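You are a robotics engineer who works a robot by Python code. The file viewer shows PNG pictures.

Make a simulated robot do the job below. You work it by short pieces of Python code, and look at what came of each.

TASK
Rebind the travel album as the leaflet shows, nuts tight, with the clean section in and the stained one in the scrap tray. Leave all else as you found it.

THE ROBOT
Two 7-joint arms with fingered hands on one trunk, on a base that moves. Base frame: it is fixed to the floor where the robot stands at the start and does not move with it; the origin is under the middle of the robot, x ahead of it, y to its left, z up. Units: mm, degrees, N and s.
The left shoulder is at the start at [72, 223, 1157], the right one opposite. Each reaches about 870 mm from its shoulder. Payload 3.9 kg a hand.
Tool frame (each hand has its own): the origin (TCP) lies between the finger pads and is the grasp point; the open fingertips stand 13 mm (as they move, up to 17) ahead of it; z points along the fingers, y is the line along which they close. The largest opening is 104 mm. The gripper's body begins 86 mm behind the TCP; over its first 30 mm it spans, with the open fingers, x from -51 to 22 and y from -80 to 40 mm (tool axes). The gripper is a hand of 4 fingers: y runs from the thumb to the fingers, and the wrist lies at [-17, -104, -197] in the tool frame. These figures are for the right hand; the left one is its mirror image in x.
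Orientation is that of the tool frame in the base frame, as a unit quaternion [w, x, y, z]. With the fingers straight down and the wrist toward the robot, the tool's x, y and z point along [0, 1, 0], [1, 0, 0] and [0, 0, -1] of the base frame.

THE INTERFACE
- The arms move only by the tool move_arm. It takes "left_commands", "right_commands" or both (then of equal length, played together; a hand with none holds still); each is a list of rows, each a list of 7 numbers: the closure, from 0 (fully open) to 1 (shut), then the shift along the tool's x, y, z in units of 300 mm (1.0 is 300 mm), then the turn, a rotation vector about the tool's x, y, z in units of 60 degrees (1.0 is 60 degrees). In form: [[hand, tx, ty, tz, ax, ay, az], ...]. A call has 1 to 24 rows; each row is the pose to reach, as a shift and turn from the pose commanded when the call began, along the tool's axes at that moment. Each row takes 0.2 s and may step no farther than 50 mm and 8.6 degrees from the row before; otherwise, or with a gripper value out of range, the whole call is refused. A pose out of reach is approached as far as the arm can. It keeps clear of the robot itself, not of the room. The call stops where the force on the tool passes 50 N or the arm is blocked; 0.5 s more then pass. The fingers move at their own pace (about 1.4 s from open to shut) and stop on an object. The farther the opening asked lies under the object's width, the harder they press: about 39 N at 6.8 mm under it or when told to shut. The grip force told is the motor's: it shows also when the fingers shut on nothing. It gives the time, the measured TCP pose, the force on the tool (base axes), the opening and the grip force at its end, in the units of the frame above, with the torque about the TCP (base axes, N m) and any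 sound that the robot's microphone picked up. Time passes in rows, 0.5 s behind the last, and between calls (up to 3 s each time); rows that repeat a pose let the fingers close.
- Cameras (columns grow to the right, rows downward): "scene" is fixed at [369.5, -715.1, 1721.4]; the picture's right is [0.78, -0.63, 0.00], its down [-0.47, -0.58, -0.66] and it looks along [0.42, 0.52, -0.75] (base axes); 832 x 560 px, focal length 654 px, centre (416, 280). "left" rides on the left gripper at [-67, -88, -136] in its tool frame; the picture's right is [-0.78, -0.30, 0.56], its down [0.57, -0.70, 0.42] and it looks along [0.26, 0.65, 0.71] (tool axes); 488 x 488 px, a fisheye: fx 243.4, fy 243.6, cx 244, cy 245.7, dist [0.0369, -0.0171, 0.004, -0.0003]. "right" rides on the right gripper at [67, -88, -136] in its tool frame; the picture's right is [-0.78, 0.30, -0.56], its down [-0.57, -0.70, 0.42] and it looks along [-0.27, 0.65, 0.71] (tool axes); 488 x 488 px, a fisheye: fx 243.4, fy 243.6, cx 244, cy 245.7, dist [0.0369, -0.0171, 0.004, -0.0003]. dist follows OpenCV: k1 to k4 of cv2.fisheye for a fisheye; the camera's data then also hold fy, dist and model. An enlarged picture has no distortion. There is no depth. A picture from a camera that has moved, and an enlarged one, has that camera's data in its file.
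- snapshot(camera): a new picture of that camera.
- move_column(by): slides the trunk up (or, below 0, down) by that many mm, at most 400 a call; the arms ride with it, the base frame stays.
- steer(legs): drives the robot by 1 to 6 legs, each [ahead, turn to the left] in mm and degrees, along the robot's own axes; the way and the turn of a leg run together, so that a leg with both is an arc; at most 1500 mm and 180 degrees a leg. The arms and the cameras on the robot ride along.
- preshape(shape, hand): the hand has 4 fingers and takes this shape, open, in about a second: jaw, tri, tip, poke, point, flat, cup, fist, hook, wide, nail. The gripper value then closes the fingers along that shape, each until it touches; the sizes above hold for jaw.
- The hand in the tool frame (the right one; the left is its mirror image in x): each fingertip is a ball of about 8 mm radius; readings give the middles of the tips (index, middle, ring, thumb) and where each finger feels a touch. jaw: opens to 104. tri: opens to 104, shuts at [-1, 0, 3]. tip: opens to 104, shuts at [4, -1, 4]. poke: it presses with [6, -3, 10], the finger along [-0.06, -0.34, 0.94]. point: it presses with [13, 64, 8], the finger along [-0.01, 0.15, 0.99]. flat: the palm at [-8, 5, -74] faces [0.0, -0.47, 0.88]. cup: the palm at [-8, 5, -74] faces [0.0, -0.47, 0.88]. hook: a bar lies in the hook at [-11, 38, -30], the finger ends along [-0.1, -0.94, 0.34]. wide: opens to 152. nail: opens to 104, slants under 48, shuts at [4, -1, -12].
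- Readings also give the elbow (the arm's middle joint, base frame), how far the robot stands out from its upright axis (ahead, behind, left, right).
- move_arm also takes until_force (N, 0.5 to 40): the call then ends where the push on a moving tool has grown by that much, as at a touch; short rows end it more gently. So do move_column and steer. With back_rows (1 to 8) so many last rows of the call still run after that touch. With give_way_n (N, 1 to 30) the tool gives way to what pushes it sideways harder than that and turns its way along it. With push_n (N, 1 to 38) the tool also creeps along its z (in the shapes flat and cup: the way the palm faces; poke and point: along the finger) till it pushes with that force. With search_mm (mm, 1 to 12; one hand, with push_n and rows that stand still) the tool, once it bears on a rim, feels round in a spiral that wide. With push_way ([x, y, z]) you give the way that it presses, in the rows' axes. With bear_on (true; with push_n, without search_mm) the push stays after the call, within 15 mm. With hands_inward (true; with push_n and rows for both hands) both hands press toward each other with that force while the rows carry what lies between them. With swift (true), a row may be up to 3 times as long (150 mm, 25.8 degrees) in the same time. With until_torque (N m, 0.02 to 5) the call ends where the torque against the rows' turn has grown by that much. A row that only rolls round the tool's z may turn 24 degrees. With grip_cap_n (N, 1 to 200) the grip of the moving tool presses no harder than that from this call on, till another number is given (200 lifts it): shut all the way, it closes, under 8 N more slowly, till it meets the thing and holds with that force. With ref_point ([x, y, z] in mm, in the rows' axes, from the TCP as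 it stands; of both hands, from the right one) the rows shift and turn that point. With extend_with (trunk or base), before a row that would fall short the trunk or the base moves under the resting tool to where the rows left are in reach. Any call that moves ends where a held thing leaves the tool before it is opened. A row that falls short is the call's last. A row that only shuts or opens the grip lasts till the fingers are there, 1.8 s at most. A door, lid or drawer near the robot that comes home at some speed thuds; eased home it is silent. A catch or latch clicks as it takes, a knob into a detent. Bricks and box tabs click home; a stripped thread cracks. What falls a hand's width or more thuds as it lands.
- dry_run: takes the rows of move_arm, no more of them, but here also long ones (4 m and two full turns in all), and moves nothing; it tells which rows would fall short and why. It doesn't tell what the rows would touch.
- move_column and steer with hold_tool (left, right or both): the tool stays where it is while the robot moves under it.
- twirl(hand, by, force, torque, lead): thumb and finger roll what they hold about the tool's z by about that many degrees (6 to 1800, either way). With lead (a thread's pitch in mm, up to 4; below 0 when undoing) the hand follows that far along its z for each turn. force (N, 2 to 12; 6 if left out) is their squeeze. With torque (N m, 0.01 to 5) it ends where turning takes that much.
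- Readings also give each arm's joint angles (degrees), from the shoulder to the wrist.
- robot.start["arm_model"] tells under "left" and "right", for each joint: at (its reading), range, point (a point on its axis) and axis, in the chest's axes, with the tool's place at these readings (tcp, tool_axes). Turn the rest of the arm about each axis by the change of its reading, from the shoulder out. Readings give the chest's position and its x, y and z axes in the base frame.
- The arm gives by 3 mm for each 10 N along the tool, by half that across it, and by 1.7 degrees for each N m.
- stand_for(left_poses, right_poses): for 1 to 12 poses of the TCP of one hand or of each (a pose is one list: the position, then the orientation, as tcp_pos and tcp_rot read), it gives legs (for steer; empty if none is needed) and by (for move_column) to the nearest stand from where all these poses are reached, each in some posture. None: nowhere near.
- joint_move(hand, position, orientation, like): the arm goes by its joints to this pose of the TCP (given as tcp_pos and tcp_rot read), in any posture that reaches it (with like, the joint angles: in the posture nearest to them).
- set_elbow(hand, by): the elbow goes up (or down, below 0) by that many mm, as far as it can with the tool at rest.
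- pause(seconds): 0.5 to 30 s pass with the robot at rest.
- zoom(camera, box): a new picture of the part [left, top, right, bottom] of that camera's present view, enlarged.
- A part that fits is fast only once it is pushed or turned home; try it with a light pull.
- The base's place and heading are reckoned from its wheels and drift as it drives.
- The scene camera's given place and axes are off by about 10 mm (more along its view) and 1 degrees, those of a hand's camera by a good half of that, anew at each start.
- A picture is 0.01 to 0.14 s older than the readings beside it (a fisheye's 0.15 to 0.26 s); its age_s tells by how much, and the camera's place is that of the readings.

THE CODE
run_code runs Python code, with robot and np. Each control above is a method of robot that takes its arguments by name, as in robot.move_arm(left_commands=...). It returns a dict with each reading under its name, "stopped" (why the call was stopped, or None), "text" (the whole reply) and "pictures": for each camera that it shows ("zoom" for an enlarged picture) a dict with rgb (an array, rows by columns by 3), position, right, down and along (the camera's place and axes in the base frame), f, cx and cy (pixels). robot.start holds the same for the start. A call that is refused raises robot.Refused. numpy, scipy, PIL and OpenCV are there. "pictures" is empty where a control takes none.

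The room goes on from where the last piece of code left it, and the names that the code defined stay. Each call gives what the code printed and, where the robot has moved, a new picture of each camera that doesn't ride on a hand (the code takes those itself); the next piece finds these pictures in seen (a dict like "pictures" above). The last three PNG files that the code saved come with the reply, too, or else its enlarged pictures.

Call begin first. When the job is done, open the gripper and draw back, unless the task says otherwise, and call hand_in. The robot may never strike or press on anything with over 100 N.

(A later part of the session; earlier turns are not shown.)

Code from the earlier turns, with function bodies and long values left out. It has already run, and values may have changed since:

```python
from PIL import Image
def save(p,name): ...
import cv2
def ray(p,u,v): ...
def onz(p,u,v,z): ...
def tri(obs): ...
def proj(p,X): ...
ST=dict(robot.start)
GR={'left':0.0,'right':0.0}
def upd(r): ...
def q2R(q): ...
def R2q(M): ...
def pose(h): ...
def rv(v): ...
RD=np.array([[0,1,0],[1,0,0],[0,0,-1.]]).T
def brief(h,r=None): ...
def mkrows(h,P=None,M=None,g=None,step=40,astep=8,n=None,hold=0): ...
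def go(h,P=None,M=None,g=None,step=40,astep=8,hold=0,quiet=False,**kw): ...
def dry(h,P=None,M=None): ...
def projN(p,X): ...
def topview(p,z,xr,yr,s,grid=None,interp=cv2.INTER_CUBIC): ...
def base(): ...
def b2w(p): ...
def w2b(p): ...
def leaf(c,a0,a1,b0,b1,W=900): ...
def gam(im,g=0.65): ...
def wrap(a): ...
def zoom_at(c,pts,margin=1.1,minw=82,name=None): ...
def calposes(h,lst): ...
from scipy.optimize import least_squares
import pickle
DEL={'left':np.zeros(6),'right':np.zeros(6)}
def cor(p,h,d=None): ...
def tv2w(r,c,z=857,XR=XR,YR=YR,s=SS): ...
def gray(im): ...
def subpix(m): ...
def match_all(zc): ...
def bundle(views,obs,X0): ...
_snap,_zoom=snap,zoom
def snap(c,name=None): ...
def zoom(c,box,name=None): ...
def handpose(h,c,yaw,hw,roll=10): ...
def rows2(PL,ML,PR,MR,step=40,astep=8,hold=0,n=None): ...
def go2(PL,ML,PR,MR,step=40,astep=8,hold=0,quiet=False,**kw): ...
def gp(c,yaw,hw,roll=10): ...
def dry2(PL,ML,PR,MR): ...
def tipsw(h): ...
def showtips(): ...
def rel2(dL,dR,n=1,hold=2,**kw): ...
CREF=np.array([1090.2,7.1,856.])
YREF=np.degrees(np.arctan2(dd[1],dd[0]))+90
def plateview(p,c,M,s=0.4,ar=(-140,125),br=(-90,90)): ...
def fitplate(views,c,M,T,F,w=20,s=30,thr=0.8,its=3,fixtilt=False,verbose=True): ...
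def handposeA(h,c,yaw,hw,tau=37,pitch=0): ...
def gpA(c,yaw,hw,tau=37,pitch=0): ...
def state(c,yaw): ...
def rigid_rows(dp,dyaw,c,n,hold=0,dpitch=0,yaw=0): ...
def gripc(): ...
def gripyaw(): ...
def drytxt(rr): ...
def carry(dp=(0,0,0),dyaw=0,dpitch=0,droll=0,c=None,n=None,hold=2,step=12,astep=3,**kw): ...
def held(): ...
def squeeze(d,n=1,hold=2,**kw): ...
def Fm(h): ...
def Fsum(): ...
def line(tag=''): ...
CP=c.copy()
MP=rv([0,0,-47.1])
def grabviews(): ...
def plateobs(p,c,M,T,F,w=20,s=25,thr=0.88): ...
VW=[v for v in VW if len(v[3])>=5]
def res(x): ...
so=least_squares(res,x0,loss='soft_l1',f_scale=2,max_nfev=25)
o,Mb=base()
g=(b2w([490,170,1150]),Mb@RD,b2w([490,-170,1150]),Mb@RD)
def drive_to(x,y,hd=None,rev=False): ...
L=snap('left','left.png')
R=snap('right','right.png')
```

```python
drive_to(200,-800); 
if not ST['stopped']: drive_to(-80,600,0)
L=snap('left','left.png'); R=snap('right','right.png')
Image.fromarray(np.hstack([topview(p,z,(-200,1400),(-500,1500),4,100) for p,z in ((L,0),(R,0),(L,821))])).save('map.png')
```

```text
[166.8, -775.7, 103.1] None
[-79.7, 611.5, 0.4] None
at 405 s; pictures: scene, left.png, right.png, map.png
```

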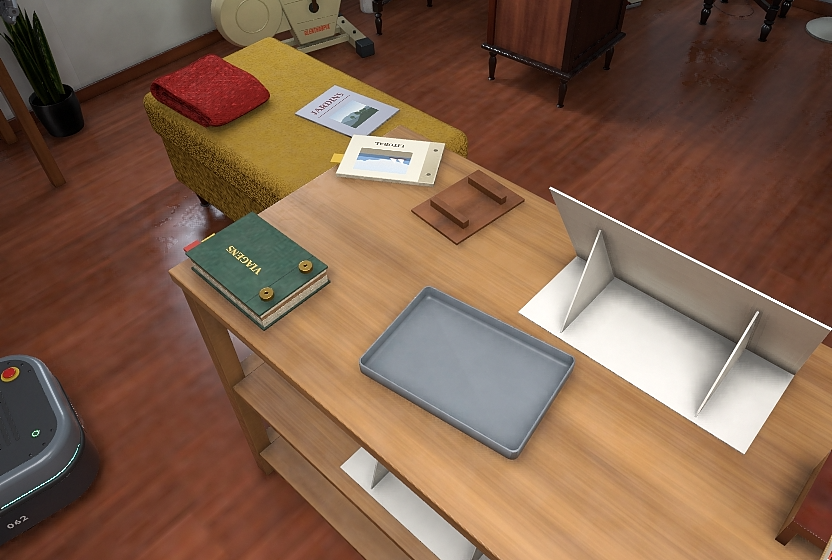

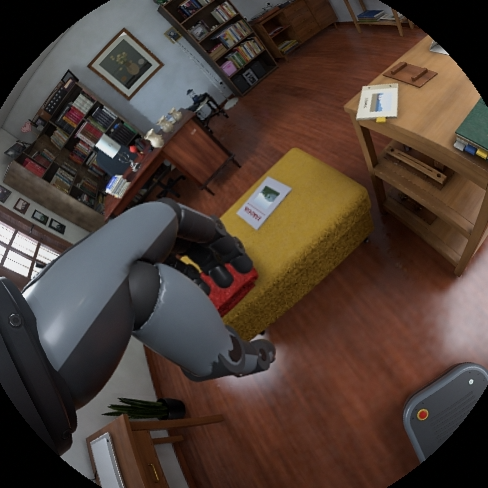

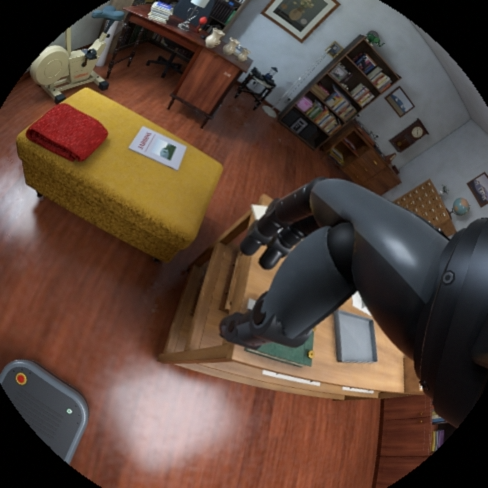

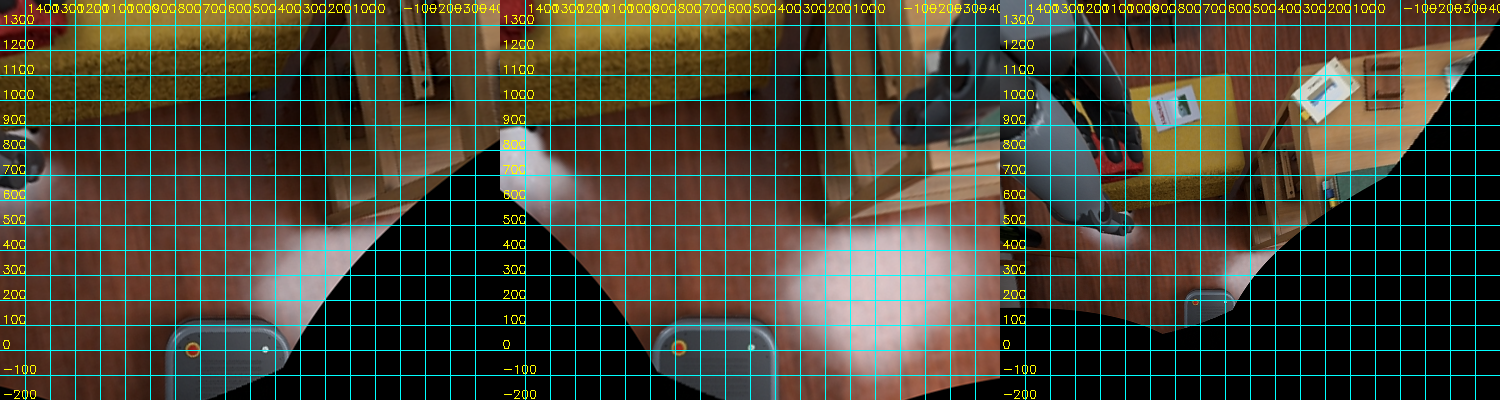

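```python
drive_to(580,585,-79.5)
upd(robot.move_column(by=-100))
o,Mb=base()
for h in ('left','right'): GR[h]=0.0
go2(b2w([440,150,1020]),Mb@RD,b2w([440,-150,1020]),Mb@RD,hold=2)
L=snap('left','left.png'); R=snap('right','right.png')
Image.fromarray(np.hstack([topview(p,821,(450,1300),(-650,450),1.2,100) for p in (L,R)])).save('map.png')
```

```text
[589.5, 584.2, -79.4] None
left t 418.3 pos [ 817.5  180.1 1020.3] z [-0.0, -0.0, -1.0] y [0.18, -0.98, -0.0] F [0.9, 0.2, 0.1] T [0.02, 0.0, 0.03] w 102.0 gf 0.1 stop None
right t 418.3 pos [ 522.2  125.2 1020.6] z [-0.0, -0.0, -1.0] y [0.18, -0.98, 0.0] F [0.1, 0.5, 0.0] T [0.0, 0.02, -0.01] w 95.9 gf 0.0 stop None
at 419 s; pictures: scene, left.png, right.png, map.png
```

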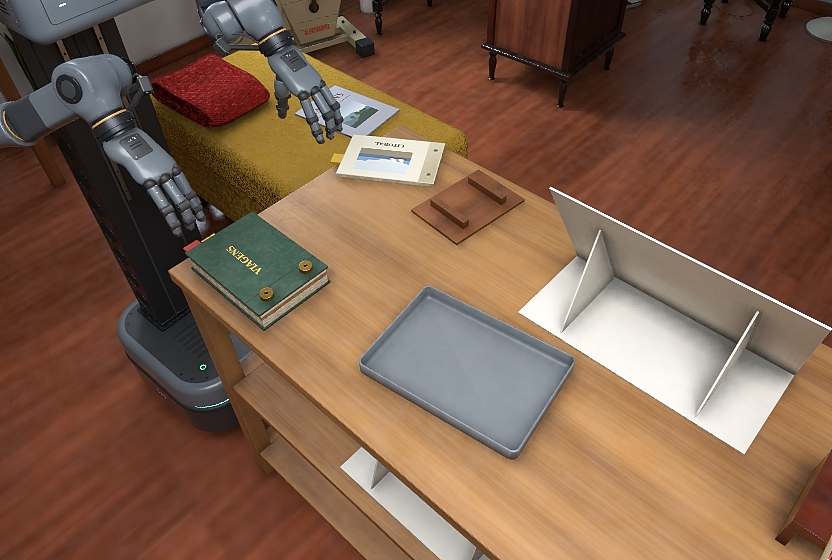

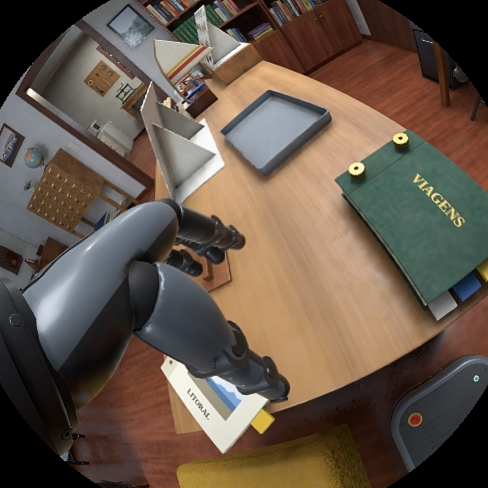

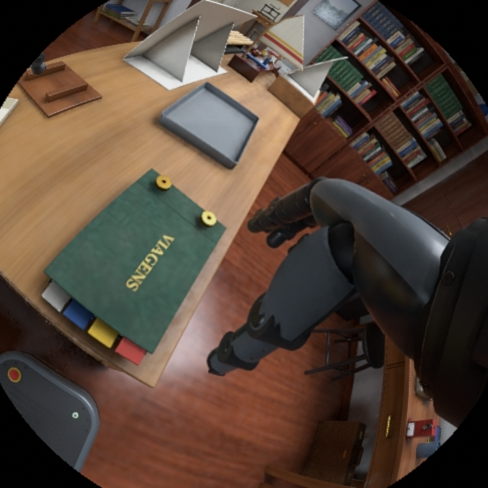

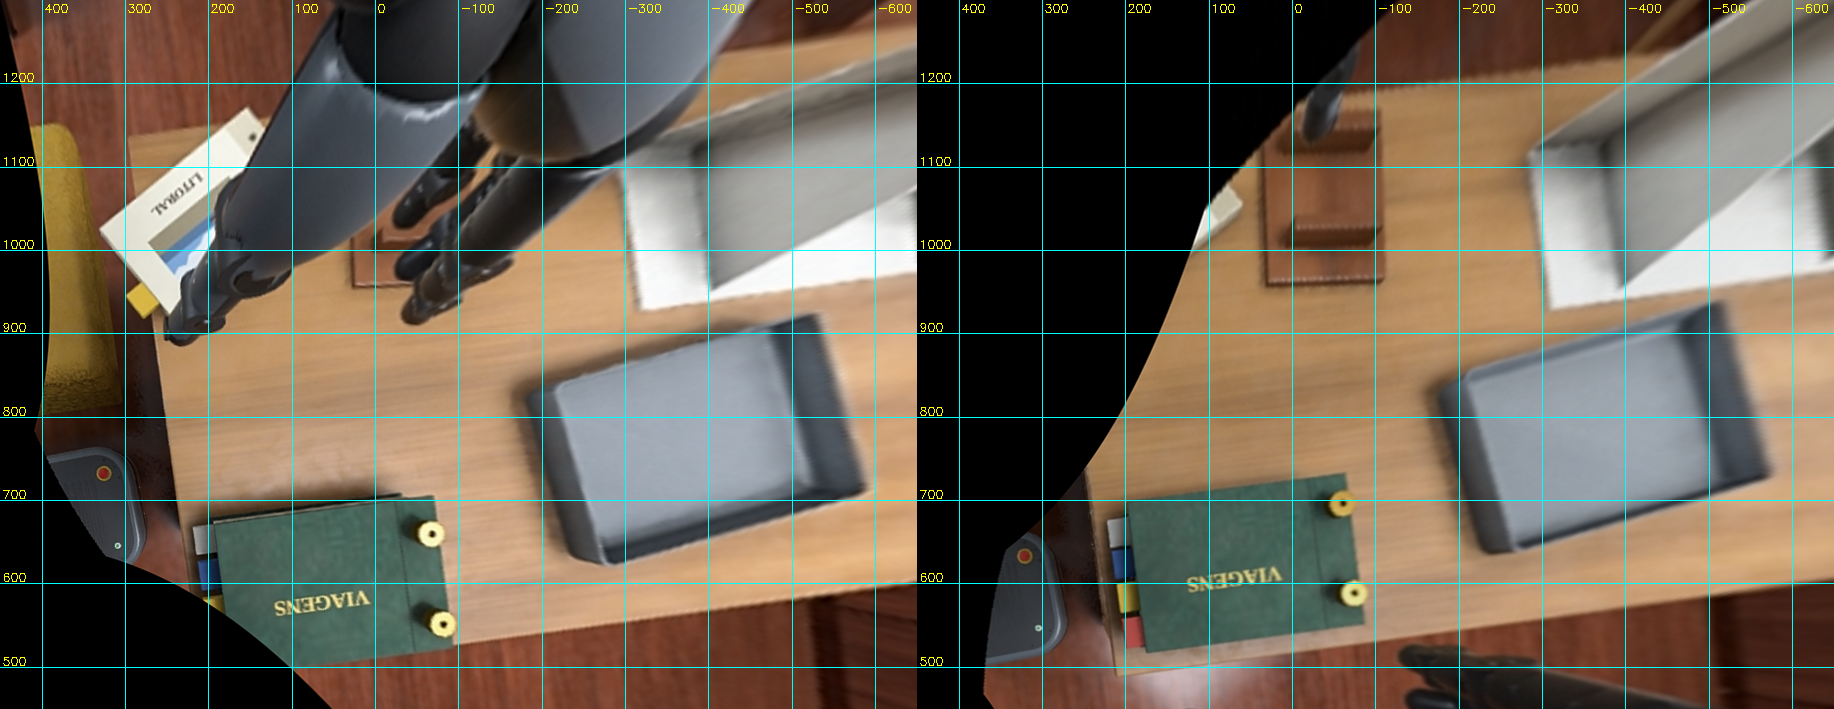

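```python
upd(robot.steer(legs=[[0,-3],[60,0]])); print(ST['robot x, y, heading'],ST['stopped'])
o,Mb=base()
upd(robot.preshape(shape='tip',hand='right'))
go2(b2w([400,110,960]),Mb@RD,b2w([400,-150,960]),Mb@RD,hold=3)
ALB=np.array([[545,190,862],[700,205,862],[725,-45,862],[565,-60,862.]])
L,ZL=zoom_at('left',ALB,1.0); R,ZR=zoom_at('right',ALB,1.0)
Image.fromarray(np.hstack([topview(p,862,(520,750),(-80,220),0.4) for p in (ZL,ZR)])).save('a.png')
_,NL=zoom_at('left',[[585,-30,872],[680,-15,872]],1.5); _,NR=zoom_at('right',[[585,-30,872],[680,-15,872]],1.5)
Image.fromarray(np.hstack([cv2.resize(p['rgb'],None,fx=1.5,fy=1.5,interpolation=cv2.INTER_CUBIC) for p in (NL,NR)])).save('b.png')
```

```text
[603.9, 518.1, -82.5] None
left t 424.9 pos [766.  137.8 960.1] z [0.0, 0.0, -1.0] y [0.13, -0.99, 0.0] F [-0.6, 0.6, -0.1] T [0.0, 0.01, -0.02] w 102.0 gf 0.1 stop None
right t 424.9 pos [507.7 102.2 957.9] z [-0.0, -0.0, -1.0] y [0.13, -0.99, 0.0] F [0.2, 0.1, -1.0] T [-0.03, -0.01, 0.05] w 96.2 gf 0.1 stop None
at 426 s; pictures: scene, a.png, b.png
```

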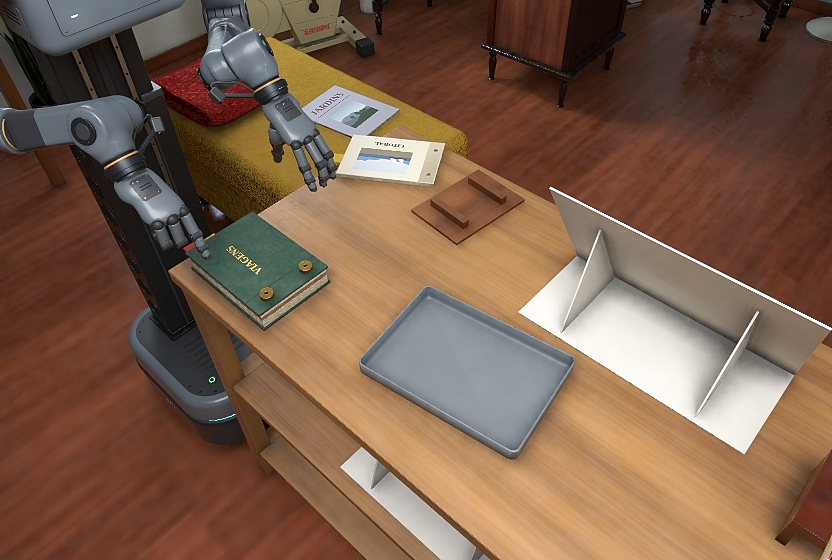

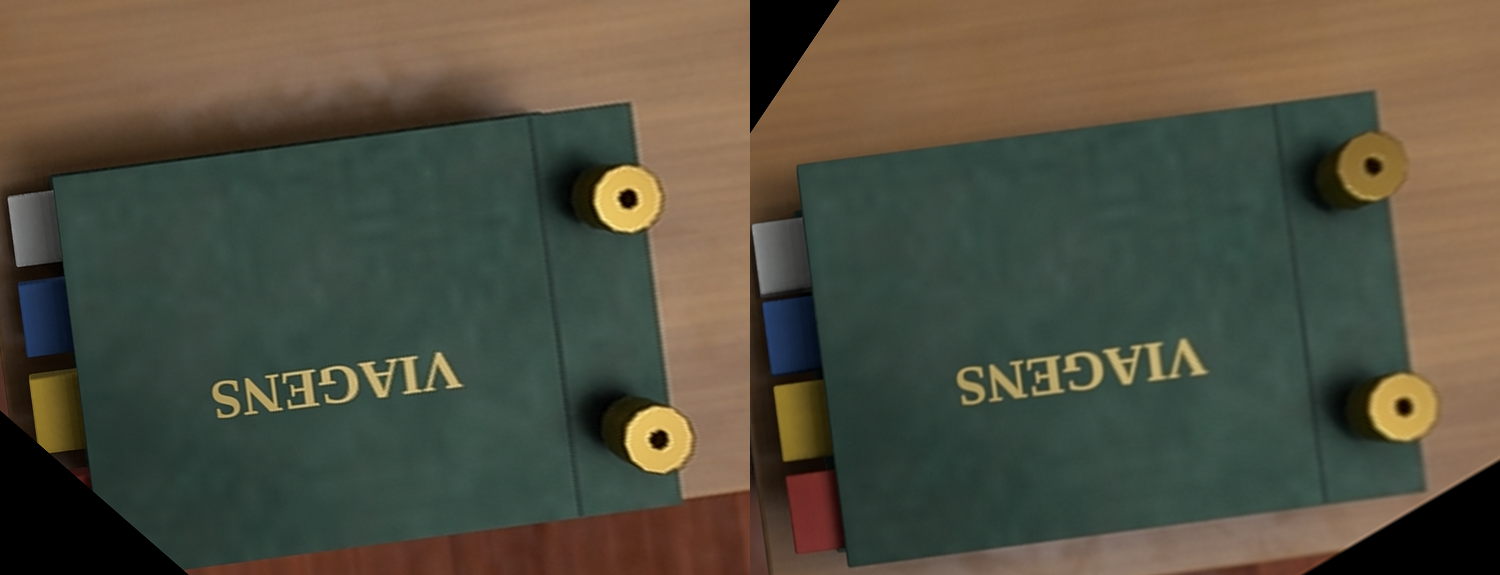

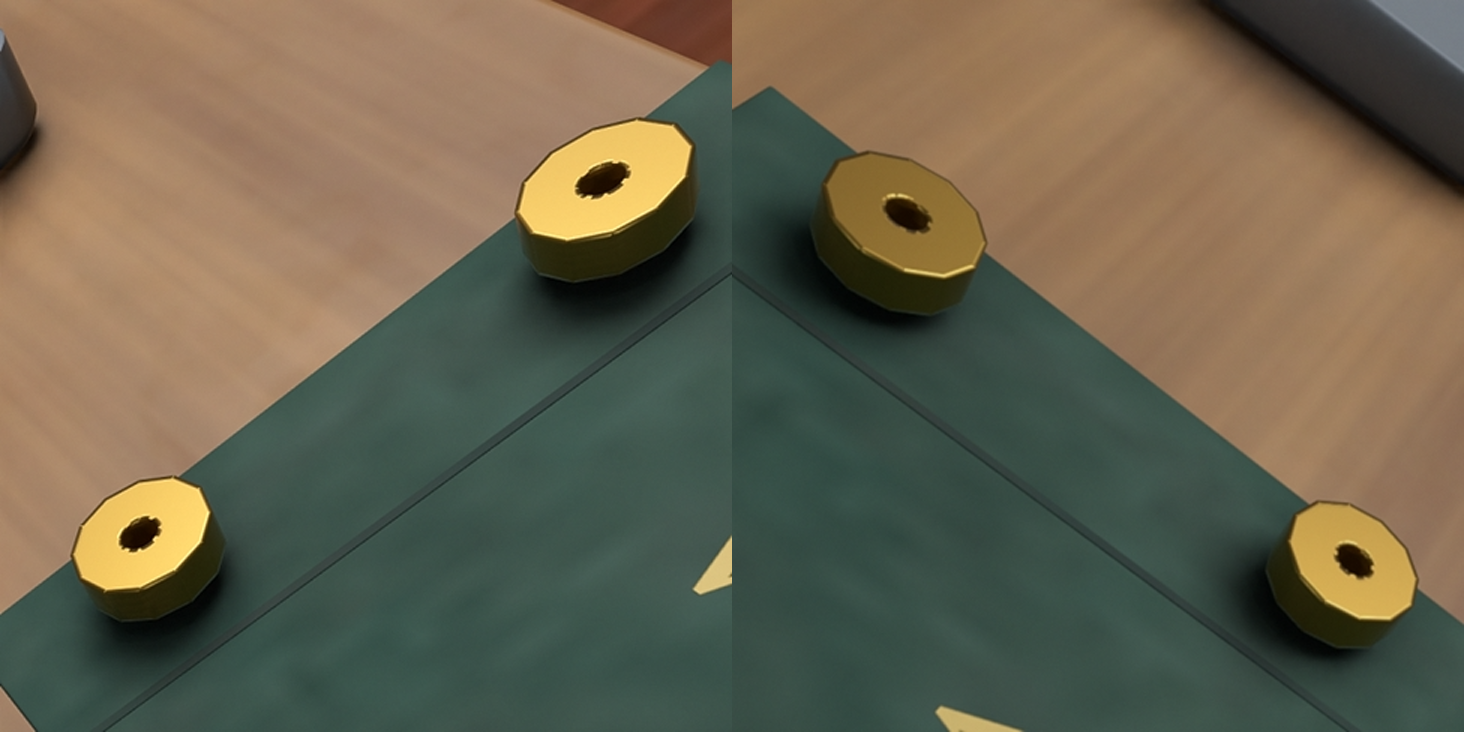

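```python
def un(U,V,k=1.5): return ((U+0.5)/k-0.5,(V+0.5)/k-0.5)
nl=tri([(NL,*un(140,534)),(NR,*un(907-732,213))]); nr=tri([(NL,*un(602,180)),(NR,*un(1354-732,561))]); print(nl,nr,np.linalg.norm(nl[0]-nr[0]))
def tvt(a,bb,z=862,xr=(520,750),yr=(-80,220),s=0.4):
    return tri([(ZL,*proj(ZL,tv2w(a[1],a[0],z,xr,yr,s))),(ZR,*proj(ZR,tv2w(bb[1],bb[0],z,xr,yr,s)))])
for a,bb in [((631,103),(625,91)),((681,503),(676,490)),((52,177),(47,165)),((462,387),(458,374))]: print(tvt(a,bb))
print('table',tvt((0,0),(0,0))[0][2]*0+821)
# side views of the stack
z1=zoom('scene',[240,255,340,335],'z1.png')
```

```text
(array([670.8,  -3.7, 887.6]), [0.3037294038562139, 0.3037294038561857]) (array([584.5, -16.7, 885.7]), [0.4210528187688588, 0.4210528187688822]) 87.28949594730724
(array([707.8, -21.3, 871.7]), [0.8580932106042687, 0.8580932106042058])
(array([554.3, -41.4, 871.1]), [0.6920505811903844, 0.6920505811903712])
(array([679.4, 200.5, 870.9]), [1.0223389980886823, 1.0223389980886137])
(array([598.9,  42.9, 871.5]), [0.6783919895479935, 0.6783919895480323])
table 821.0
at 428 s; pictures: z1.png
```

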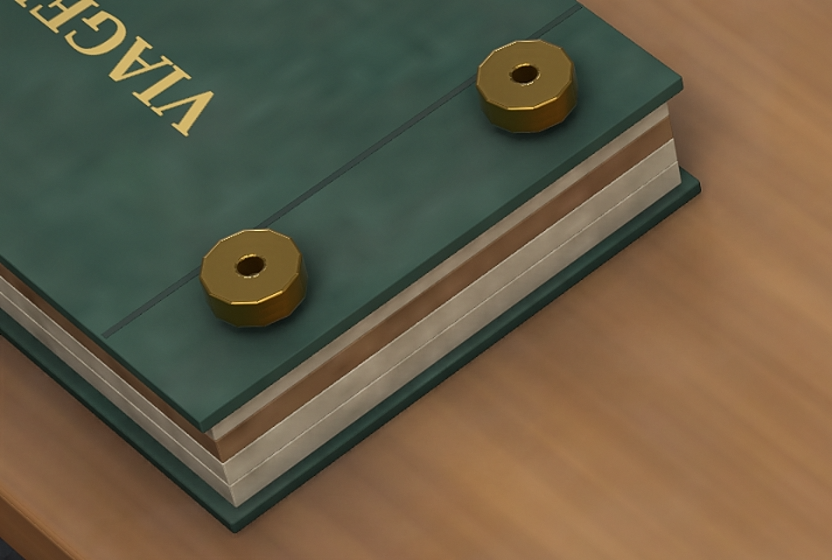

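```python
AV={'left':[ZL],'right':[ZR]}
for (a,bl,br,z) in [(400,30,-230,960),(470,170,-80,960),(340,100,-160,1020)]:
    go2(b2w([a,bl,z]),Mb@RD,b2w([a,br,z]),Mb@RD,hold=3,quiet=True)
    for h in AV: AV[h].append(zoom_at(h,ALB,1.0)[1])
XA,YA=(520,750),(-80,220)
def matchpts(pref,pts,views,z,xr,yr,w=25,s=45):
    g0=gray(topview(pref,z,xr,yr,0.4)); out=[]
    G=[gray(topview(p,z,xr,yr,0.4)) for p in views]
    for (c,r) in pts:
        ob=[]
        for p,g in zip(views,G):
            gp_=cv2.copyMakeBorder(g,s,s,s,s,cv2.BORDER_REPLICATE)
            mx,cc,rr=subpix(cv2.matchTemplate(gp_[r-w:r+w+2*s+1,c-w:c+w+2*s+1],g0[r-w:r+w+1,c-w:c+w+1],cv2.TM_CCOEFF_NORMED))
            if mx>0.85: ob.append((p,*proj(p,tv2w(r+rr-s,c+cc-s,z,xr,yr,0.4))))
        out.append(ob)
    return out
pts=[(230,385),(330,372),(440,358)]
for h in AV:
    for ob in matchpts(ZR,pts,AV[h],862,XA,YA): print(h,len(ob),tri(ob))
Image.fromarray(np.vstack([np.hstack([topview(p,862,XA,YA,0.8) for p in AV[h]]) for h in AV])).save('a.png')
```

```text
left 3 (array([591.2, 126.7, 865.5]), [0.7906456908979662, 0.3587402567391547, 1.1063853554049714])
left 4 (array([596.8,  88.6, 867.1]), [0.8800692162348791, 0.31755500291073546, 0.9708718965056062, 1.2438475837947334])
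left 4 (array([602.3,  45.4, 866.9]), [0.896749638186633, 0.18309363690565622, 0.903611796988401, 1.2346115168464808])
right 4 (array([595.1, 129.8, 867.5]), [0.18577806372264175, 0.5631921160520735, 0.43048146977787327, 0.14377961724775812])
right 4 (array([600.2,  90.7, 867.5]), [0.2243316932895673, 0.6111755509332126, 0.5540626653777093, 0.1628939437035162])
right 4 (array([605.6,  47.6, 867.5]), [0.27440514708151803, 0.6275021551090143, 0.6195923122895616, 0.2508517775050382])
at 437 s; pictures: scene, a.png
```

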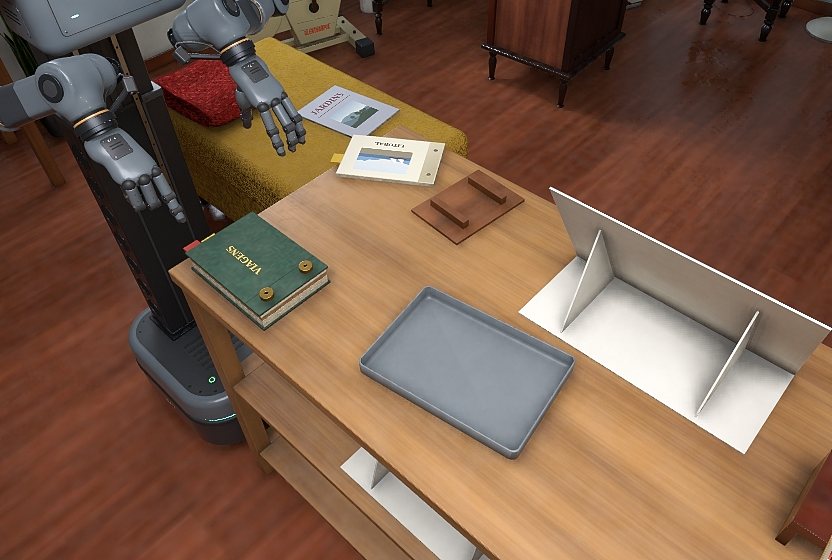

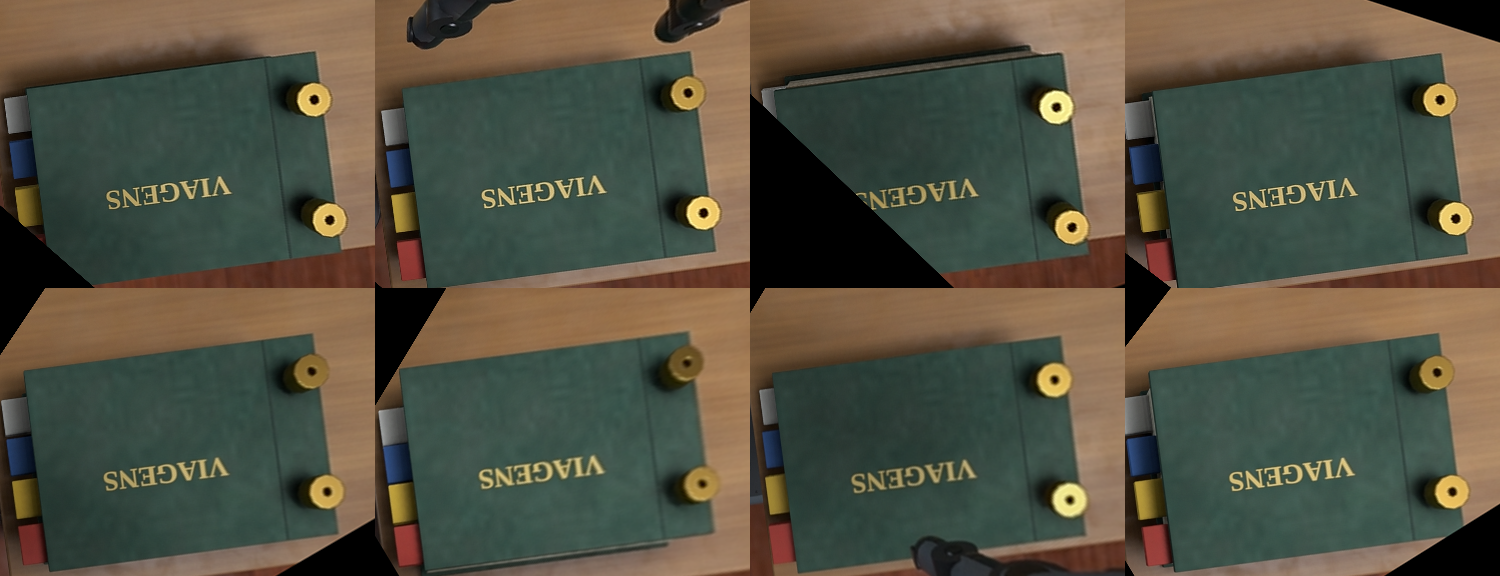

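```python
def uncor(q,h):
    d=DEL[h]; M=q['tcp'][1]; Q=(M@rv(d[3:])@M.T).T; p=dict(q); p['position']=q['position']-M@d[:3]
    for k in ('right','down','along'): p[k]=Q@q[k]
    return p
# cover template from right view 0 at z=867.3
def w_(c,r,z=867.3): return onz(ZR,*proj(ZR,tv2w(r,c,862,XA,YA,0.4)),z)
cc=np.array([w_(625,91),w_(676,490),w_(98,567),w_(47,165)]); print(cc,[round(np.linalg.norm(cc[i]-cc[(i+1)%4]),1) for i in range(4)])
CCOV=cc.mean(0); d=cc[0]+cc[1]-cc[2]-cc[3]; YCOV=np.degrees(np.arctan2(d[1],d[0])); print(CCOV,YCOV)
TCOV=plateview(ZR,CCOV,rv([0,0,YCOV]))
FCOV=np.array([[36,-22],[18,-22],[0,-22],[-18,-22],[-36,-22],[-48,-22.]])
Image.fromarray(TCOV).save('a.png')
```

```text
[[710.2 -24.6 867.3]
 [554.2 -44.5 867.3]
 [524.1 181.5 867.3]
 [681.3 201.4 867.3]] [np.float64(157.3), np.float64(228.0), np.float64(158.4), np.float64(227.8)]
[617.4  78.4 867.3] -82.55468460175143
at 437 s; pictures: a.png
```

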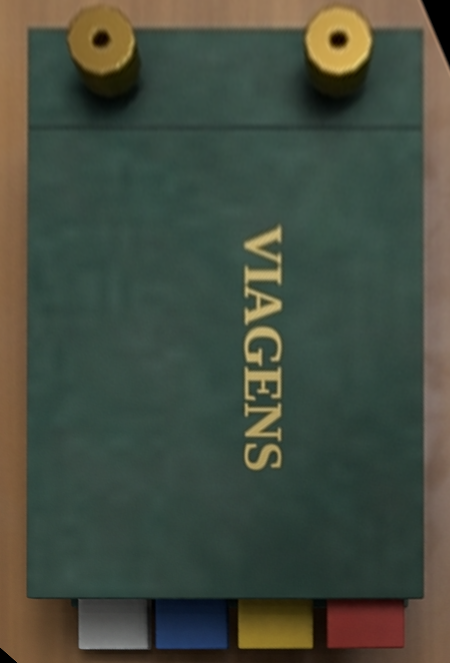

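```python
FCOV=np.array([[28,-15],[10,-15],[-8,-15],[-26,-15],[-44,-15],[-56,-15.],[74,68],[74,-68]])
VW2=list(VW)
for h in AV:
    for q in AV[h]:
        o_=plateobs(q,CCOV,rv([0,0,YCOV]),TCOV,FCOV[:6],thr=0.85)
        if len(o_)>=3: VW2.append((h,2,uncor(q,h),o_))
def fitcal(mode):
    def res(x):
        d={'left':x[:6],'right':x[6:12]}
        PP=[(CREF+x[12:15],rv([0,0,YREF+x[15]])),(CP+x[16:19],rv([0,0,x[19]])@MP),(CCOV+x[21:24],rv([0,0,YCOV+x[24]]))]
        sc=[1+x[20]/100]*2+[1+x[25]/100]; W=x[26:35].reshape(3,3); N=x[35:].reshape(-1,6); out=[]
        HD=[185.2,163,-82.5]
        for i,(h,k,p,o) in enumerate(VW2):
            q=cor(p,h,d[h]+N[i]); s=1 if h=='left' else -1
            off={'world':W[0],'robot':rv([0,0,HD[k]])@W[0],'free':W[k],'none':0*W[0]}[mode]
            q['position']=q['position']+s*off/2
            c_,M_=PP[k]; u,v=projN(q,c_+sc[k]*o[:,:2]@M_[:,:2].T); out+=[(u-o[:,2])/0.2,(v-o[:,3])/0.2]
        return np.concatenate(out+[(N[:,:3]/0.5).ravel(),(N[:,3:]/0.08).ravel(),x[26:35]/10])
    x0=np.concatenate([DEL['left'],DEL['right'],np.zeros(23+6*len(VW2))])
    so=least_squares(res,x0,loss='soft_l1',f_scale=2,max_nfev=15)
    print(mode,'cost',round(so.cost,1),np.round(so.x[:12],2).tolist(),'\n  z',round(CREF[2]+so.x[14],1),round(CP[2]+so.x[18],1),round(CCOV[2]+so.x[23],1),'sc',np.round(so.x[[20,25]],2).tolist(),'W',np.round(so.x[26:35],1).tolist(),'noise',np.round(so.x[35:].reshape(-1,6).std(0),2).tolist())
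    return so
SO={m:fitcal(m) for m in ('none','world','robot','free')}
```

```text
none cost 625.8 [-5.67, 7.11, -1.96, 0.19, 0.77, -0.01, -0.52, -9.03, -2.67, -0.01, 0.22, 0.14] 
  z 855.7 829.8 867.5 sc [0.03, -0.02] W [-0.0, 0.0, 0.0, -0.0, -0.0, 0.0, -0.0, -0.0, 0.0] noise [0.04, 0.05, 0.03, 0.24, 0.18, 0.08]
world cost 613.8 [-5.66, 7.12, -1.95, 0.18, 0.78, -0.02, -0.52, -9.04, -2.68, -0.02, 0.22, 0.14] 
  z 855.7 829.8 867.5 sc [0.02, -0.02] W [0.0, 0.3, 0.1, 0.0, -0.0, 0.0, 0.0, -0.0, -0.0] noise [0.04, 0.05, 0.03, 0.24, 0.18, 0.08]
robot cost 631.1 [-5.66, 7.11, -1.95, 0.19, 0.79, -0.0, -0.52, -9.03, -2.67, -0.03, 0.23, 0.15] 
  z 855.7 829.8 867.5 sc [0.02, -0.02] W [0.2, -0.1, 0.1, 0.0, 0.0, 0.0, -0.0, -0.0, 0.0] noise [0.04, 0.04, 0.03, 0.24, 0.18, 0.08]
free cost 614.0 [-5.67, 7.11, -1.96, 0.19, 0.78, -0.01, -0.52, -9.03, -2.67, -0.02, 0.22, 0.15] 
  z 855.7 829.8 867.5 sc [0.02, -0.02] W [-0.1, 0.1, 0.1, 0.0, 0.2, 0.1, 0.2, 0.0, -0.0] noise [0.04, 0.05, 0.03, 0.24, 0.17, 0.08]
at 437 s; pictures: none, as the robot has not moved
```

```python
def gn(res,x,its=5):
    for it in range(its):
        r=res(x); J=np.array([(res(x+1e-4*e)-r)/1e-4 for e in np.eye(len(x))]).T
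        w=1/np.sqrt(np.sqrt(1+(r/2)**2)) if it>1 else np.ones_like(r)
        x=x-np.linalg.lstsq(J*w[:,None],r*w,rcond=None)[0]
    r=res(x); return x,float(np.sum(4*(np.sqrt(1+(r/2)**2)-1))),np.sqrt(np.diag(np.linalg.pinv(J.T@J)))
def fitcal(mode):
    def res(x):
        d={'left':x[:6],'right':x[6:12]}
        PP=[(CREF+x[12:15],rv([0,0,YREF+x[15]])),(CP+x[16:19],rv([0,0,x[19]])@MP),(CCOV+x[21:24],rv([0,0,YCOV+x[24]]))]
        sc=[1+x[20]/100]*2+[1+x[25]/100]; W=x[26:35].reshape(3,3); N=x[35:].reshape(-1,6); out=[]
        HD=[185.2,163,-82.5]
        for i,(h,k,p,o) in enumerate(VW2):
            q=cor(p,h,d[h]+N[i]); s=1 if h=='left' else -1
            off={'world':W[0],'robot':rv([0,0,HD[k]])@W[0],'free':W[k],'none':0*W[0]}[mode]
            q['position']=q['position']+s*off/2
            c_,M_=PP[k]; u,v=projN(q,c_+sc[k]*o[:,:2]@M_[:,:2].T); out+=[(u-o[:,2])/0.2,(v-o[:,3])/0.2]
        return np.concatenate(out+[(N[:,:3]/0.5).ravel(),(N[:,3:]/0.08).ravel(),x[26:35]/10])
    x,cost,sd=gn(res,np.concatenate([DEL['left'],DEL['right'],np.zeros(23+6*len(VW2))]))
    print(mode,'cost',round(cost,1),np.round(x[:12],2).tolist(),'\n  z',round(CREF[2]+x[14],1),round(CP[2]+x[18],1),round(CCOV[2]+x[23],1),'sc',np.round(x[[20,25]],2).tolist(),'W',np.round(x[26:35],1).tolist(),'noise',np.round(x[35:].reshape(-1,6).std(0),2).tolist())
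    return x
SO={m:fitcal(m) for m in ('none','world','robot','free')}
```

```text
none cost 219.3 [-5.32, 7.05, -1.84, 0.16, 0.7, 0.01, -0.8, -8.71, -2.62, 0.21, 0.19, 0.13] 
  z 853.9 828.8 869.1 sc [0.2, -0.67] W [0.0, 0.0, 0.0, -0.0, -0.0, -0.0, -0.0, 0.0, 0.0] noise [0.56, 0.56, 0.44, 0.04, 0.06, 0.03]
world cost 188.1 [-4.7, 8.68, -1.98, 0.18, 0.69, -0.15, -1.85, -8.45, -2.4, 0.19, 0.18, -0.03] 
  z 855.7 830.0 866.8 sc [-0.46, 0.29] W [0.9, 3.0, -0.0, -0.0, -0.0, 0.0, 0.0, -0.0, 0.0] noise [0.44, 0.41, 0.39, 0.04, 0.05, 0.03]
robot cost 211.6 [-4.63, 8.06, -2.12, 0.17, 0.69, -0.07, -2.01, -8.12, -2.21, 0.2, 0.18, 0.05] 
  z 855.2 829.5 869.4 sc [-0.27, -0.81] W [-0.6, -2.3, -0.6, -0.0, -0.0, 0.0, 0.0, -0.0, 0.0] noise [0.58, 0.49, 0.4, 0.04, 0.06, 0.03]
free cost 187.8 [-4.57, 8.44, -1.77, 0.19, 0.69, -0.13, -1.89, -8.28, -2.27, 0.19, 0.19, -0.01] 
  z 855.6 830.0 866.5 sc [-0.5, 0.31] W [0.5, 3.2, 0.1, 0.8, 2.8, -0.4, 0.9, 2.5, 0.4] noise [0.43, 0.41, 0.38, 0.04, 0.05, 0.03]
at 437 s; pictures: none, as the robot has not moved
```

```python
for h in ('left','right'):
    A=[];B=[]
    for hh,k,p,o_ in VW2:
        if hh==h: t,M=p['tcp']; A.append(np.hstack([M,np.eye(3)])); B.append(p['position']-t)
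    A=np.vstack(A);B=np.concatenate(B); x=np.linalg.lstsq(A,B,rcond=None)[0]; print(h,x,np.std(A@x-B))
x=SO['world']; DELW={'left':x[:6].copy(),'right':x[6:12].copy()}; WB=x[26:29].copy()
upd(robot.preshape(shape='tip',hand='left'))
ims=[]
for h in ('left','right'):
    p=_snap(h); t=tipsw(h)
    for k in (0,3):
        uv=proj(cor(p,h),t[k]); z=_zoom(h,[uv[0]-41,uv[1]-41,uv[0]+41,uv[1]+41]); im=z['rgb'].copy(); im=gam(im)
        for dl,col in ((DEL[h],(255,0,0)),(DELW[h],(0,255,0))):
            q=cor(z,h,dl); u=proj(q,t[k]); dist=np.linalg.norm(t[k]-q['position']); rr=np.linalg.norm(proj(q,t[k]+q['right']*7)-u)
            cv2.circle(im,(int(u[0]),int(u[1])),int(rr),col,1)
        ims.append(im)
Image.fromarray(np.hstack(ims)).save('a.png')
```

```text
left [ -67.3  -88.2 -136.5   -0.1   -0.8    0.3] 0.8445598801328271
right [  67.5  -88.2 -135.7    0.6    2.1    0.5] 0.7165531684601516
at 440 s; pictures: scene, a.png
```

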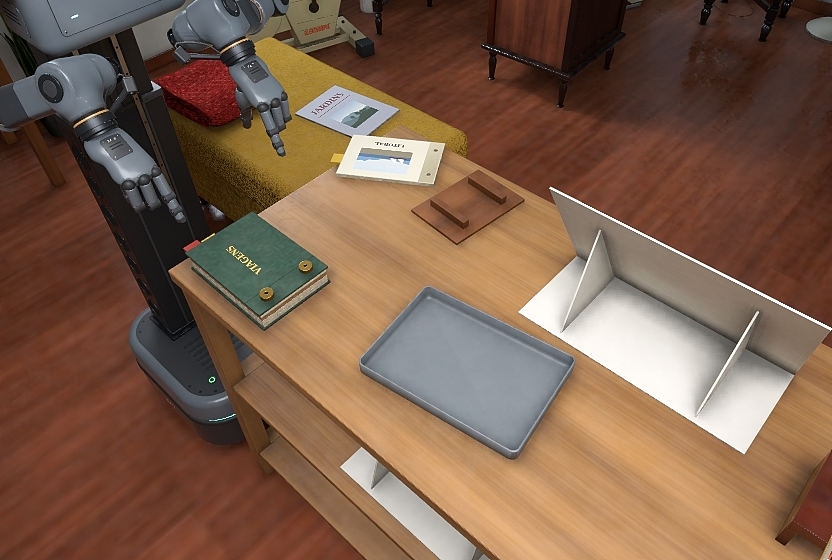

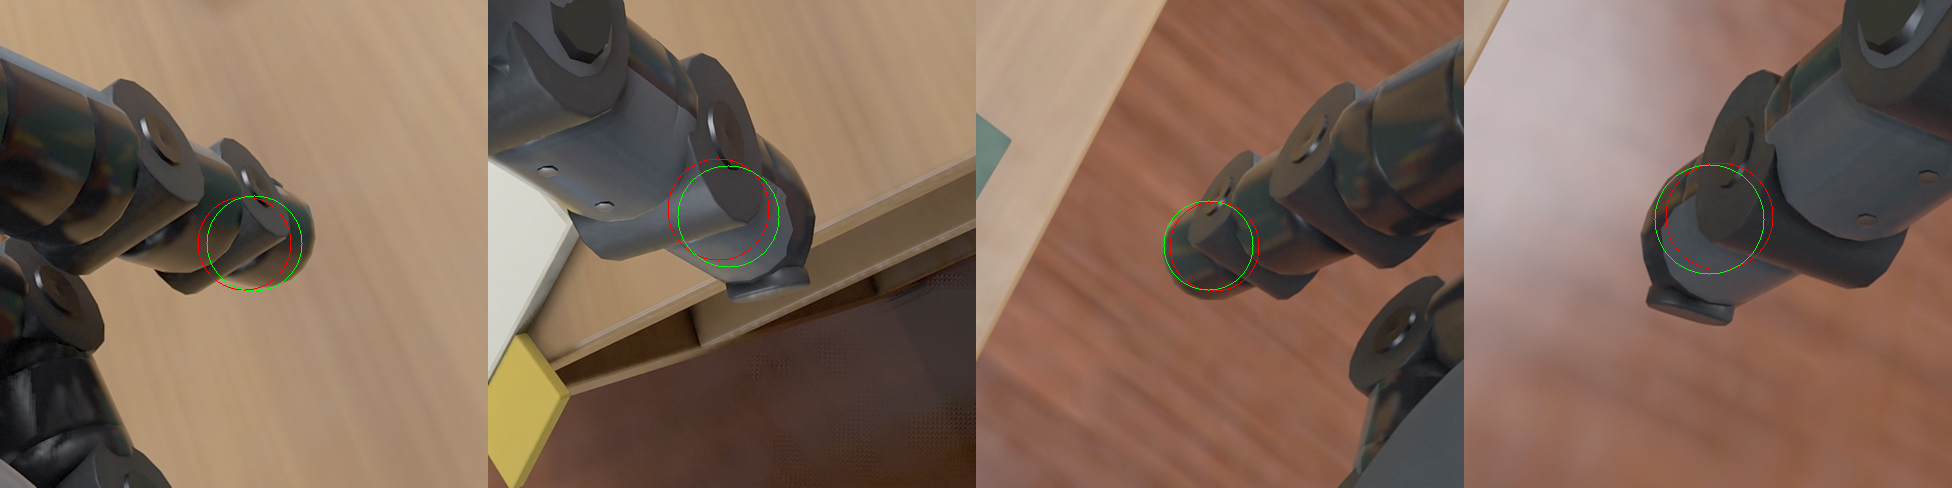

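```python
MNT={'left':np.array([-67.3,-88.2,-136.5]),'right':np.array([67.5,-88.2,-135.7])}; BW={'left':np.array([-0.1,-0.8,0.3]),'right':np.array([0.6,2.1,0.5])}
RAWA={h:[uncor(q,h) for q in AV[h]] for h in AV}; RAWN={'left':uncor(NL,'left'),'right':uncor(NR,'right')}
def cor(p,h,d=None):
    d=DEL[h] if d is None else d
    t,M=p['tcp']; Q=M@rv(d[3:])@M.T
    q=dict(p); q['position']=0.5*(p['position']-BW[h]+t+M@MNT[h])+M@d[:3]
    for k in ('right','down','along'): q[k]=Q@p[k]
    return q
x=fitcal('world'); x=fitcal('none')
DEL['left'],DEL['right']=x[:6].copy(),x[6:12].copy(); pickle.dump((DEL,MNT,BW),open('del.pkl','wb'))
CCOV2=CCOV+x[21:24]; YCOV2=YCOV+x[24]; print(CCOV2,YCOV2)
def nuthole(p,X0,r=9,s=0.15):
    X=np.array(X0,float)
    for it in range(2):
        im=topview(p,X[2],(X[0]-r,X[0]+r),(X[1]-r,X[1]+r),s); g=im[...,:2].astype(float).mean(-1)
        lo=np.percentile(g,3); hi=np.percentile(g,60); m=(g<(lo+hi)/2).astype(np.uint8)
        n,lab,st,ce=cv2.connectedComponentsWithStats(m); k=1+np.argmin([np.hypot(*(ce[i]-g.shape[0]/2))+(1000 if st[i,4]<400 else 0) for i in range(1,n)])
        cnt=max(cv2.findContours((lab==k).astype(np.uint8),cv2.RETR_EXTERNAL,cv2.CHAIN_APPROX_NONE)[0],key=len)
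        (cx,cy),rad=cv2.minEnclosingCircle(cnt); X=np.array([X[0]+r-cy*s,X[1]+r-cx*s,X[2]])
    return X,rad*s
VA=[cor(p,h) for h in RAWA for p in RAWA[h]]+[cor(RAWN[h],h) for h in RAWN]
Yc=rv([0,0,YCOV2]); NUT={}
for nm,s_ in (('L',45),('R',-45)):
    X=CCOV2+Yc@[94.5,s_,15]; hs=[nuthole(p,X) for p in VA]; X,e=tri([(p,*proj(p,h_[0])) for p,h_ in zip(VA,hs)]); NUT[nm]=X
    print(nm,X,np.round(e,1).tolist(),np.round([h_[1] for h_ in hs],1).tolist(),(X-CCOV2)@Yc)
print(np.linalg.norm(NUT['L']-NUT['R']))
```

```text
world cost 169.1 [-4.57, 9.01, -1.59, 0.17, 0.7, -0.14, -1.91, -8.21, -2.14, 0.2, 0.18, -0.02] 
  z 855.4 829.4 865.5 sc [-0.58, 0.52] W [0.3, 0.4, 0.0, -0.0, -0.0, -0.0, 0.0, 0.0, 0.0] noise [0.35, 0.32, 0.28, 0.04, 0.04, 0.03]
none cost 169.9 [-4.55, 8.74, -1.54, 0.17, 0.7, -0.11, -1.74, -8.19, -2.14, 0.2, 0.18, 0.01] 
  z 855.2 829.2 865.9 sc [-0.5, 0.35] W [0.0, -0.0, -0.0, 0.0, 0.0, 0.0, -0.0, -0.0, 0.0] noise [0.35, 0.33, 0.28, 0.04, 0.04, 0.03]
[615.8  75.2 865.9] -82.40462059535749
L [672.7 -13.4 879.4] [0.1, 0.1, 0.2, 0.3, 0.5, 0.7, 0.6, 0.6, 0.9, 0.3] [3.6, 3.5, 3.6, 3.7, 3.3, 3.0, 3.3, 3.4, 3.8, 3.6] [95.3 44.7 13.5]
R [583.8 -25.  879.4] [0.1, 0.2, 0.2, 0.5, 0.6, 0.5, 0.6, 0.4, 0.9, 0.3] [3.6, 3.6, 3.6, 3.7, 3.3, 3.3, 3.3, 3.4, 3.8, 3.7] [ 95.1 -45.   13.5]
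89.68768986080057
at 440 s; pictures: none, as the robot has not moved
```

```python
YA_=YCOV2; RA=rv([0,0,YA_])@RD
upd(robot.preshape(shape='jaw',hand='left'))
go('left',CCOV2+Yc@[-65,45,40],RA,g=1.0,hold=4,quiet=True)
go('left',CCOV2+Yc@[-65,45,16],RA,quiet=True)
r=go('left',CCOV2+Yc@[-65,45,4],RA,step=2,until_force=8); print(tipsw('left'))
def pinchc(h):
    t=np.array(ST[h+'_fingertips']); return (t[0]+t[3])/2
go('right',NUT['R']+[0,0,45]-RA@[4,0,3.3],RA,g=0.55,hold=4); print(ST['right_fingertips'])
go('right',NUT['R']+[0,0,16]-RA@[4,0,3.3],RA,hold=3)
p,z=zoom_at('right',[NUT['R']+[35,0,0],NUT['R']-[35,0,0],NUT['R']+[0,35,0],NUT['R']-[0,35,0]],1.1,name='z1.png')
print('nut seen',nuthole(z,NUT['R']),'pinch',(tipsw('right')[0]+tipsw('right')[3])/2); brief('left')
```

```text
left t 448.1 pos [650.8 144.7 879.1] z [-0.0, 0.0, -1.0] y [0.14, -0.99, -0.0] F [0.5, -0.6, 0.3] T [0.0, 0.0, 0.0] w 21.7 gf 3.1 stop stopped in row 5 (left hand): the force on the tool changed by as much as was asked; the commanded pose now lies on the row's line, as far along as the tool got
[[645.6  91.9 874.7]
 [662.6 142.2 875. ]
 [684.1 127.7 879.1]
 [649.9 150.6 877. ]]
right t 451.4 pos [579.2 -26.9 926.5] z [-0.0, -0.0, -1.0] y [0.13, -0.99, -0.0] F [-0.1, 0.6, -0.5] T [0.0, 0.01, 0.0] w 45.9 gf 0.1 stop None
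[[9.9, 30.3, 4.3], [-11.0, -3.0, -46.7], [-29.8, -7.2, -54.1], [-0.7, -31.7, 2.6]]
right t 452.4 pos [578.6 -27.1 899.8] z [0.0, 0.0, -1.0] y [0.13, -0.99, 0.0] F [-0.3, 0.4, 1.0] T [-0.02, 0.04, 0.0] w 45.9 gf 0.0 stop None
nut seen (array([583.5, -26.6, 879.4]), 3.9714755058288573) pinch [583.1 -25.8 896.3]
left t 452.4 pos [650.9 144.4 878.9] z [-0.0, 0.0, -1.0] y [0.14, -0.99, -0.0] F [0.1, 1.2, -0.2] T [0.02, 0.03, -0.01] w 0.2 gf 38.8 stop None
at 452 s; pictures: scene, z1.png
```

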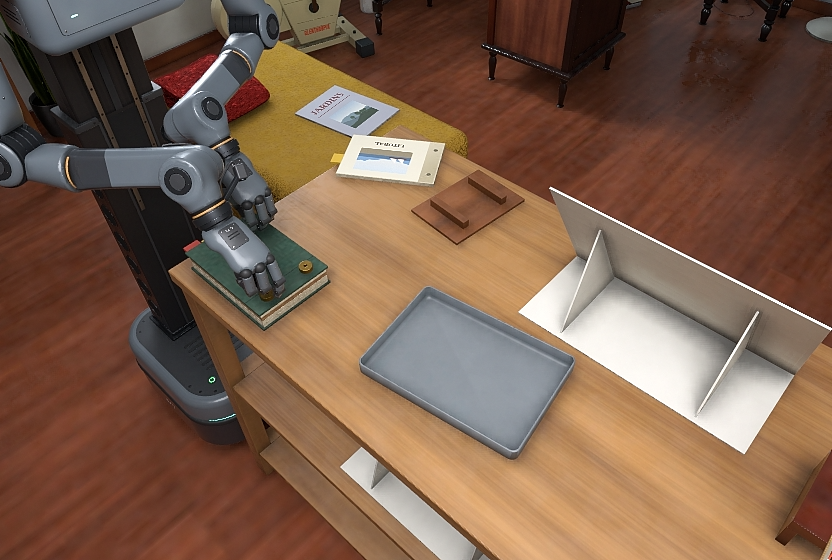

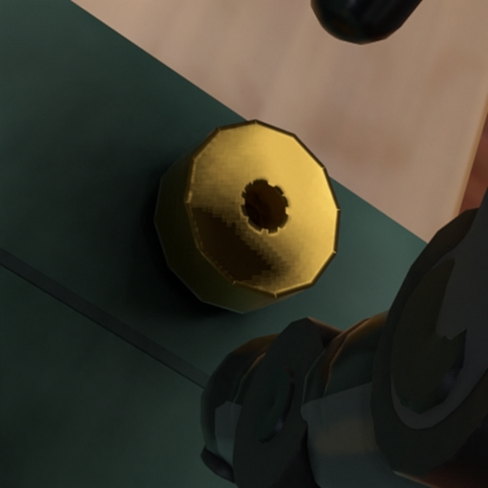

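```python
print(tipsw('left'))
r=go('left',pose('left')[0]+[0,0,-8],RA,step=1,until_force=8); print(tipsw('left')[:,2]); upd(robot.pause(seconds=0.5)); print(Fm('left'))
tgt=np.array([583.6,-26.0,875.3])
go('right',tgt-RA@pinchc('right'),RA,step=7,hold=2); print(tipsw('right')[[0,3]])
go('right',None,None,g=1.0,hold=3,grip_cap_n=8); print(ST['text'])
```

```text
[[644.9 136.  875.8]
 [662.7 141.9 874.8]
 [681.3 143.8 878.9]
 [651.9 142.9 879.9]]
left t 454.2 pos [650.9 144.6 878.7] z [-0.0, -0.0, -1.0] y [0.13, -0.99, 0.0] F [-0.9, 0.8, 3.0] T [-0.03, 0.06, 0.0] w 0.2 gf 39.0 stop stopped in row 6 (left hand): the force on the tool changed by as much as was asked; the commanded pose now lies on the row's line, as far along as the tool got
[873.7 877.9 878.7 879.3]
[0.  1.4 4. ]
right t 456.1 pos [579.  -25.9 878.1] z [0.0, 0.0, -1.0] y [0.13, -0.99, 0.0] F [0.6, -0.3, -0.3] T [-0.02, -0.01, 0.0] w 45.9 gf 0.2 stop None
[[592.8 -54.6 873.8]
 [574.1   5.4 875.5]]
right t 458.4 pos [579.  -26.1 878.4] z [0.0, 0.0, -1.0] y [0.13, -0.99, 0.0] F [0.0, 0.8, 0.7] T [0.01, 0.03, -0.02] w 10.6 gf 8.4 stop None
t: 458.4
left_tcp_pos: [651.2, 145.0, 877.1]
left_tcp_rot: [0.0, 0.998, 0.065, 0.001]
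left_wrist_force: [-0.1, 0.0, 0.3]
left_mean force: [-0.24, 0.49, 1.56]
left_wrist_torque: [0.04, -0.02, 0.01]
left_grip_width: 0.2
left_grip_force: 39.0
left_shape: jaw
left_fingertips: [[-6.1, -6.8, -3.3], [10.6, -5.2, -2.2], [30.0, 4.8, 0.0], [0.1, 22.3, -10.9]]
left_joint angles: [-2.6, 19.5, -61.9, 107.8, -26.9, -73.2, 67.7]
left_elbow: [902.5, 489.6, 1074.4]
right_tcp_pos: [579.0, -26.1, 878.4]
right_tcp_rot: [0.0, 0.998, 0.066, 0.0]
right_wrist_force: [0.0, 0.8, 0.7]
right_mean force: [0.2, 0.09, 0.88]
right_wrist_torque: [0.01, 0.03, -0.02]
right_grip_width: 10.6
right_grip_force: 8.4
right_shape: tip
right_fingertips: [[7.9, 13.7, 4.1], [-10.5, -3.3, -52.0], [-30.0, -7.3, -58.9], [-1.4, -12.5, 3.1]]
right_touch: [[6.6, 12.6, 3.7], -, -, [-0.4, -9.6, 2.7]]
right_joint angles: [5.6, 11.6, -35.1, 93.5, -11.5, -62.3, 42.8]
right_elbow: [355.8, 360.0, 1073.7]
right joints allow a turn about the tool's z of: [10.0, -220.0]
trunk travel left (down, up): [-809.0, 131.0]
robot x, y, heading: [603.9, 518.3, -82.5]
stands out: [582.0, 237.0, 364.0, 335.0]
chest position: [599.1, 521.6, 1355.6]
chest axes: [[0.1343, -0.9909, 0.0001], [0.9909, 0.1343, 0.0], [0.0, 0.0001, 1.0]]
at 458 s; pictures: scene
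```

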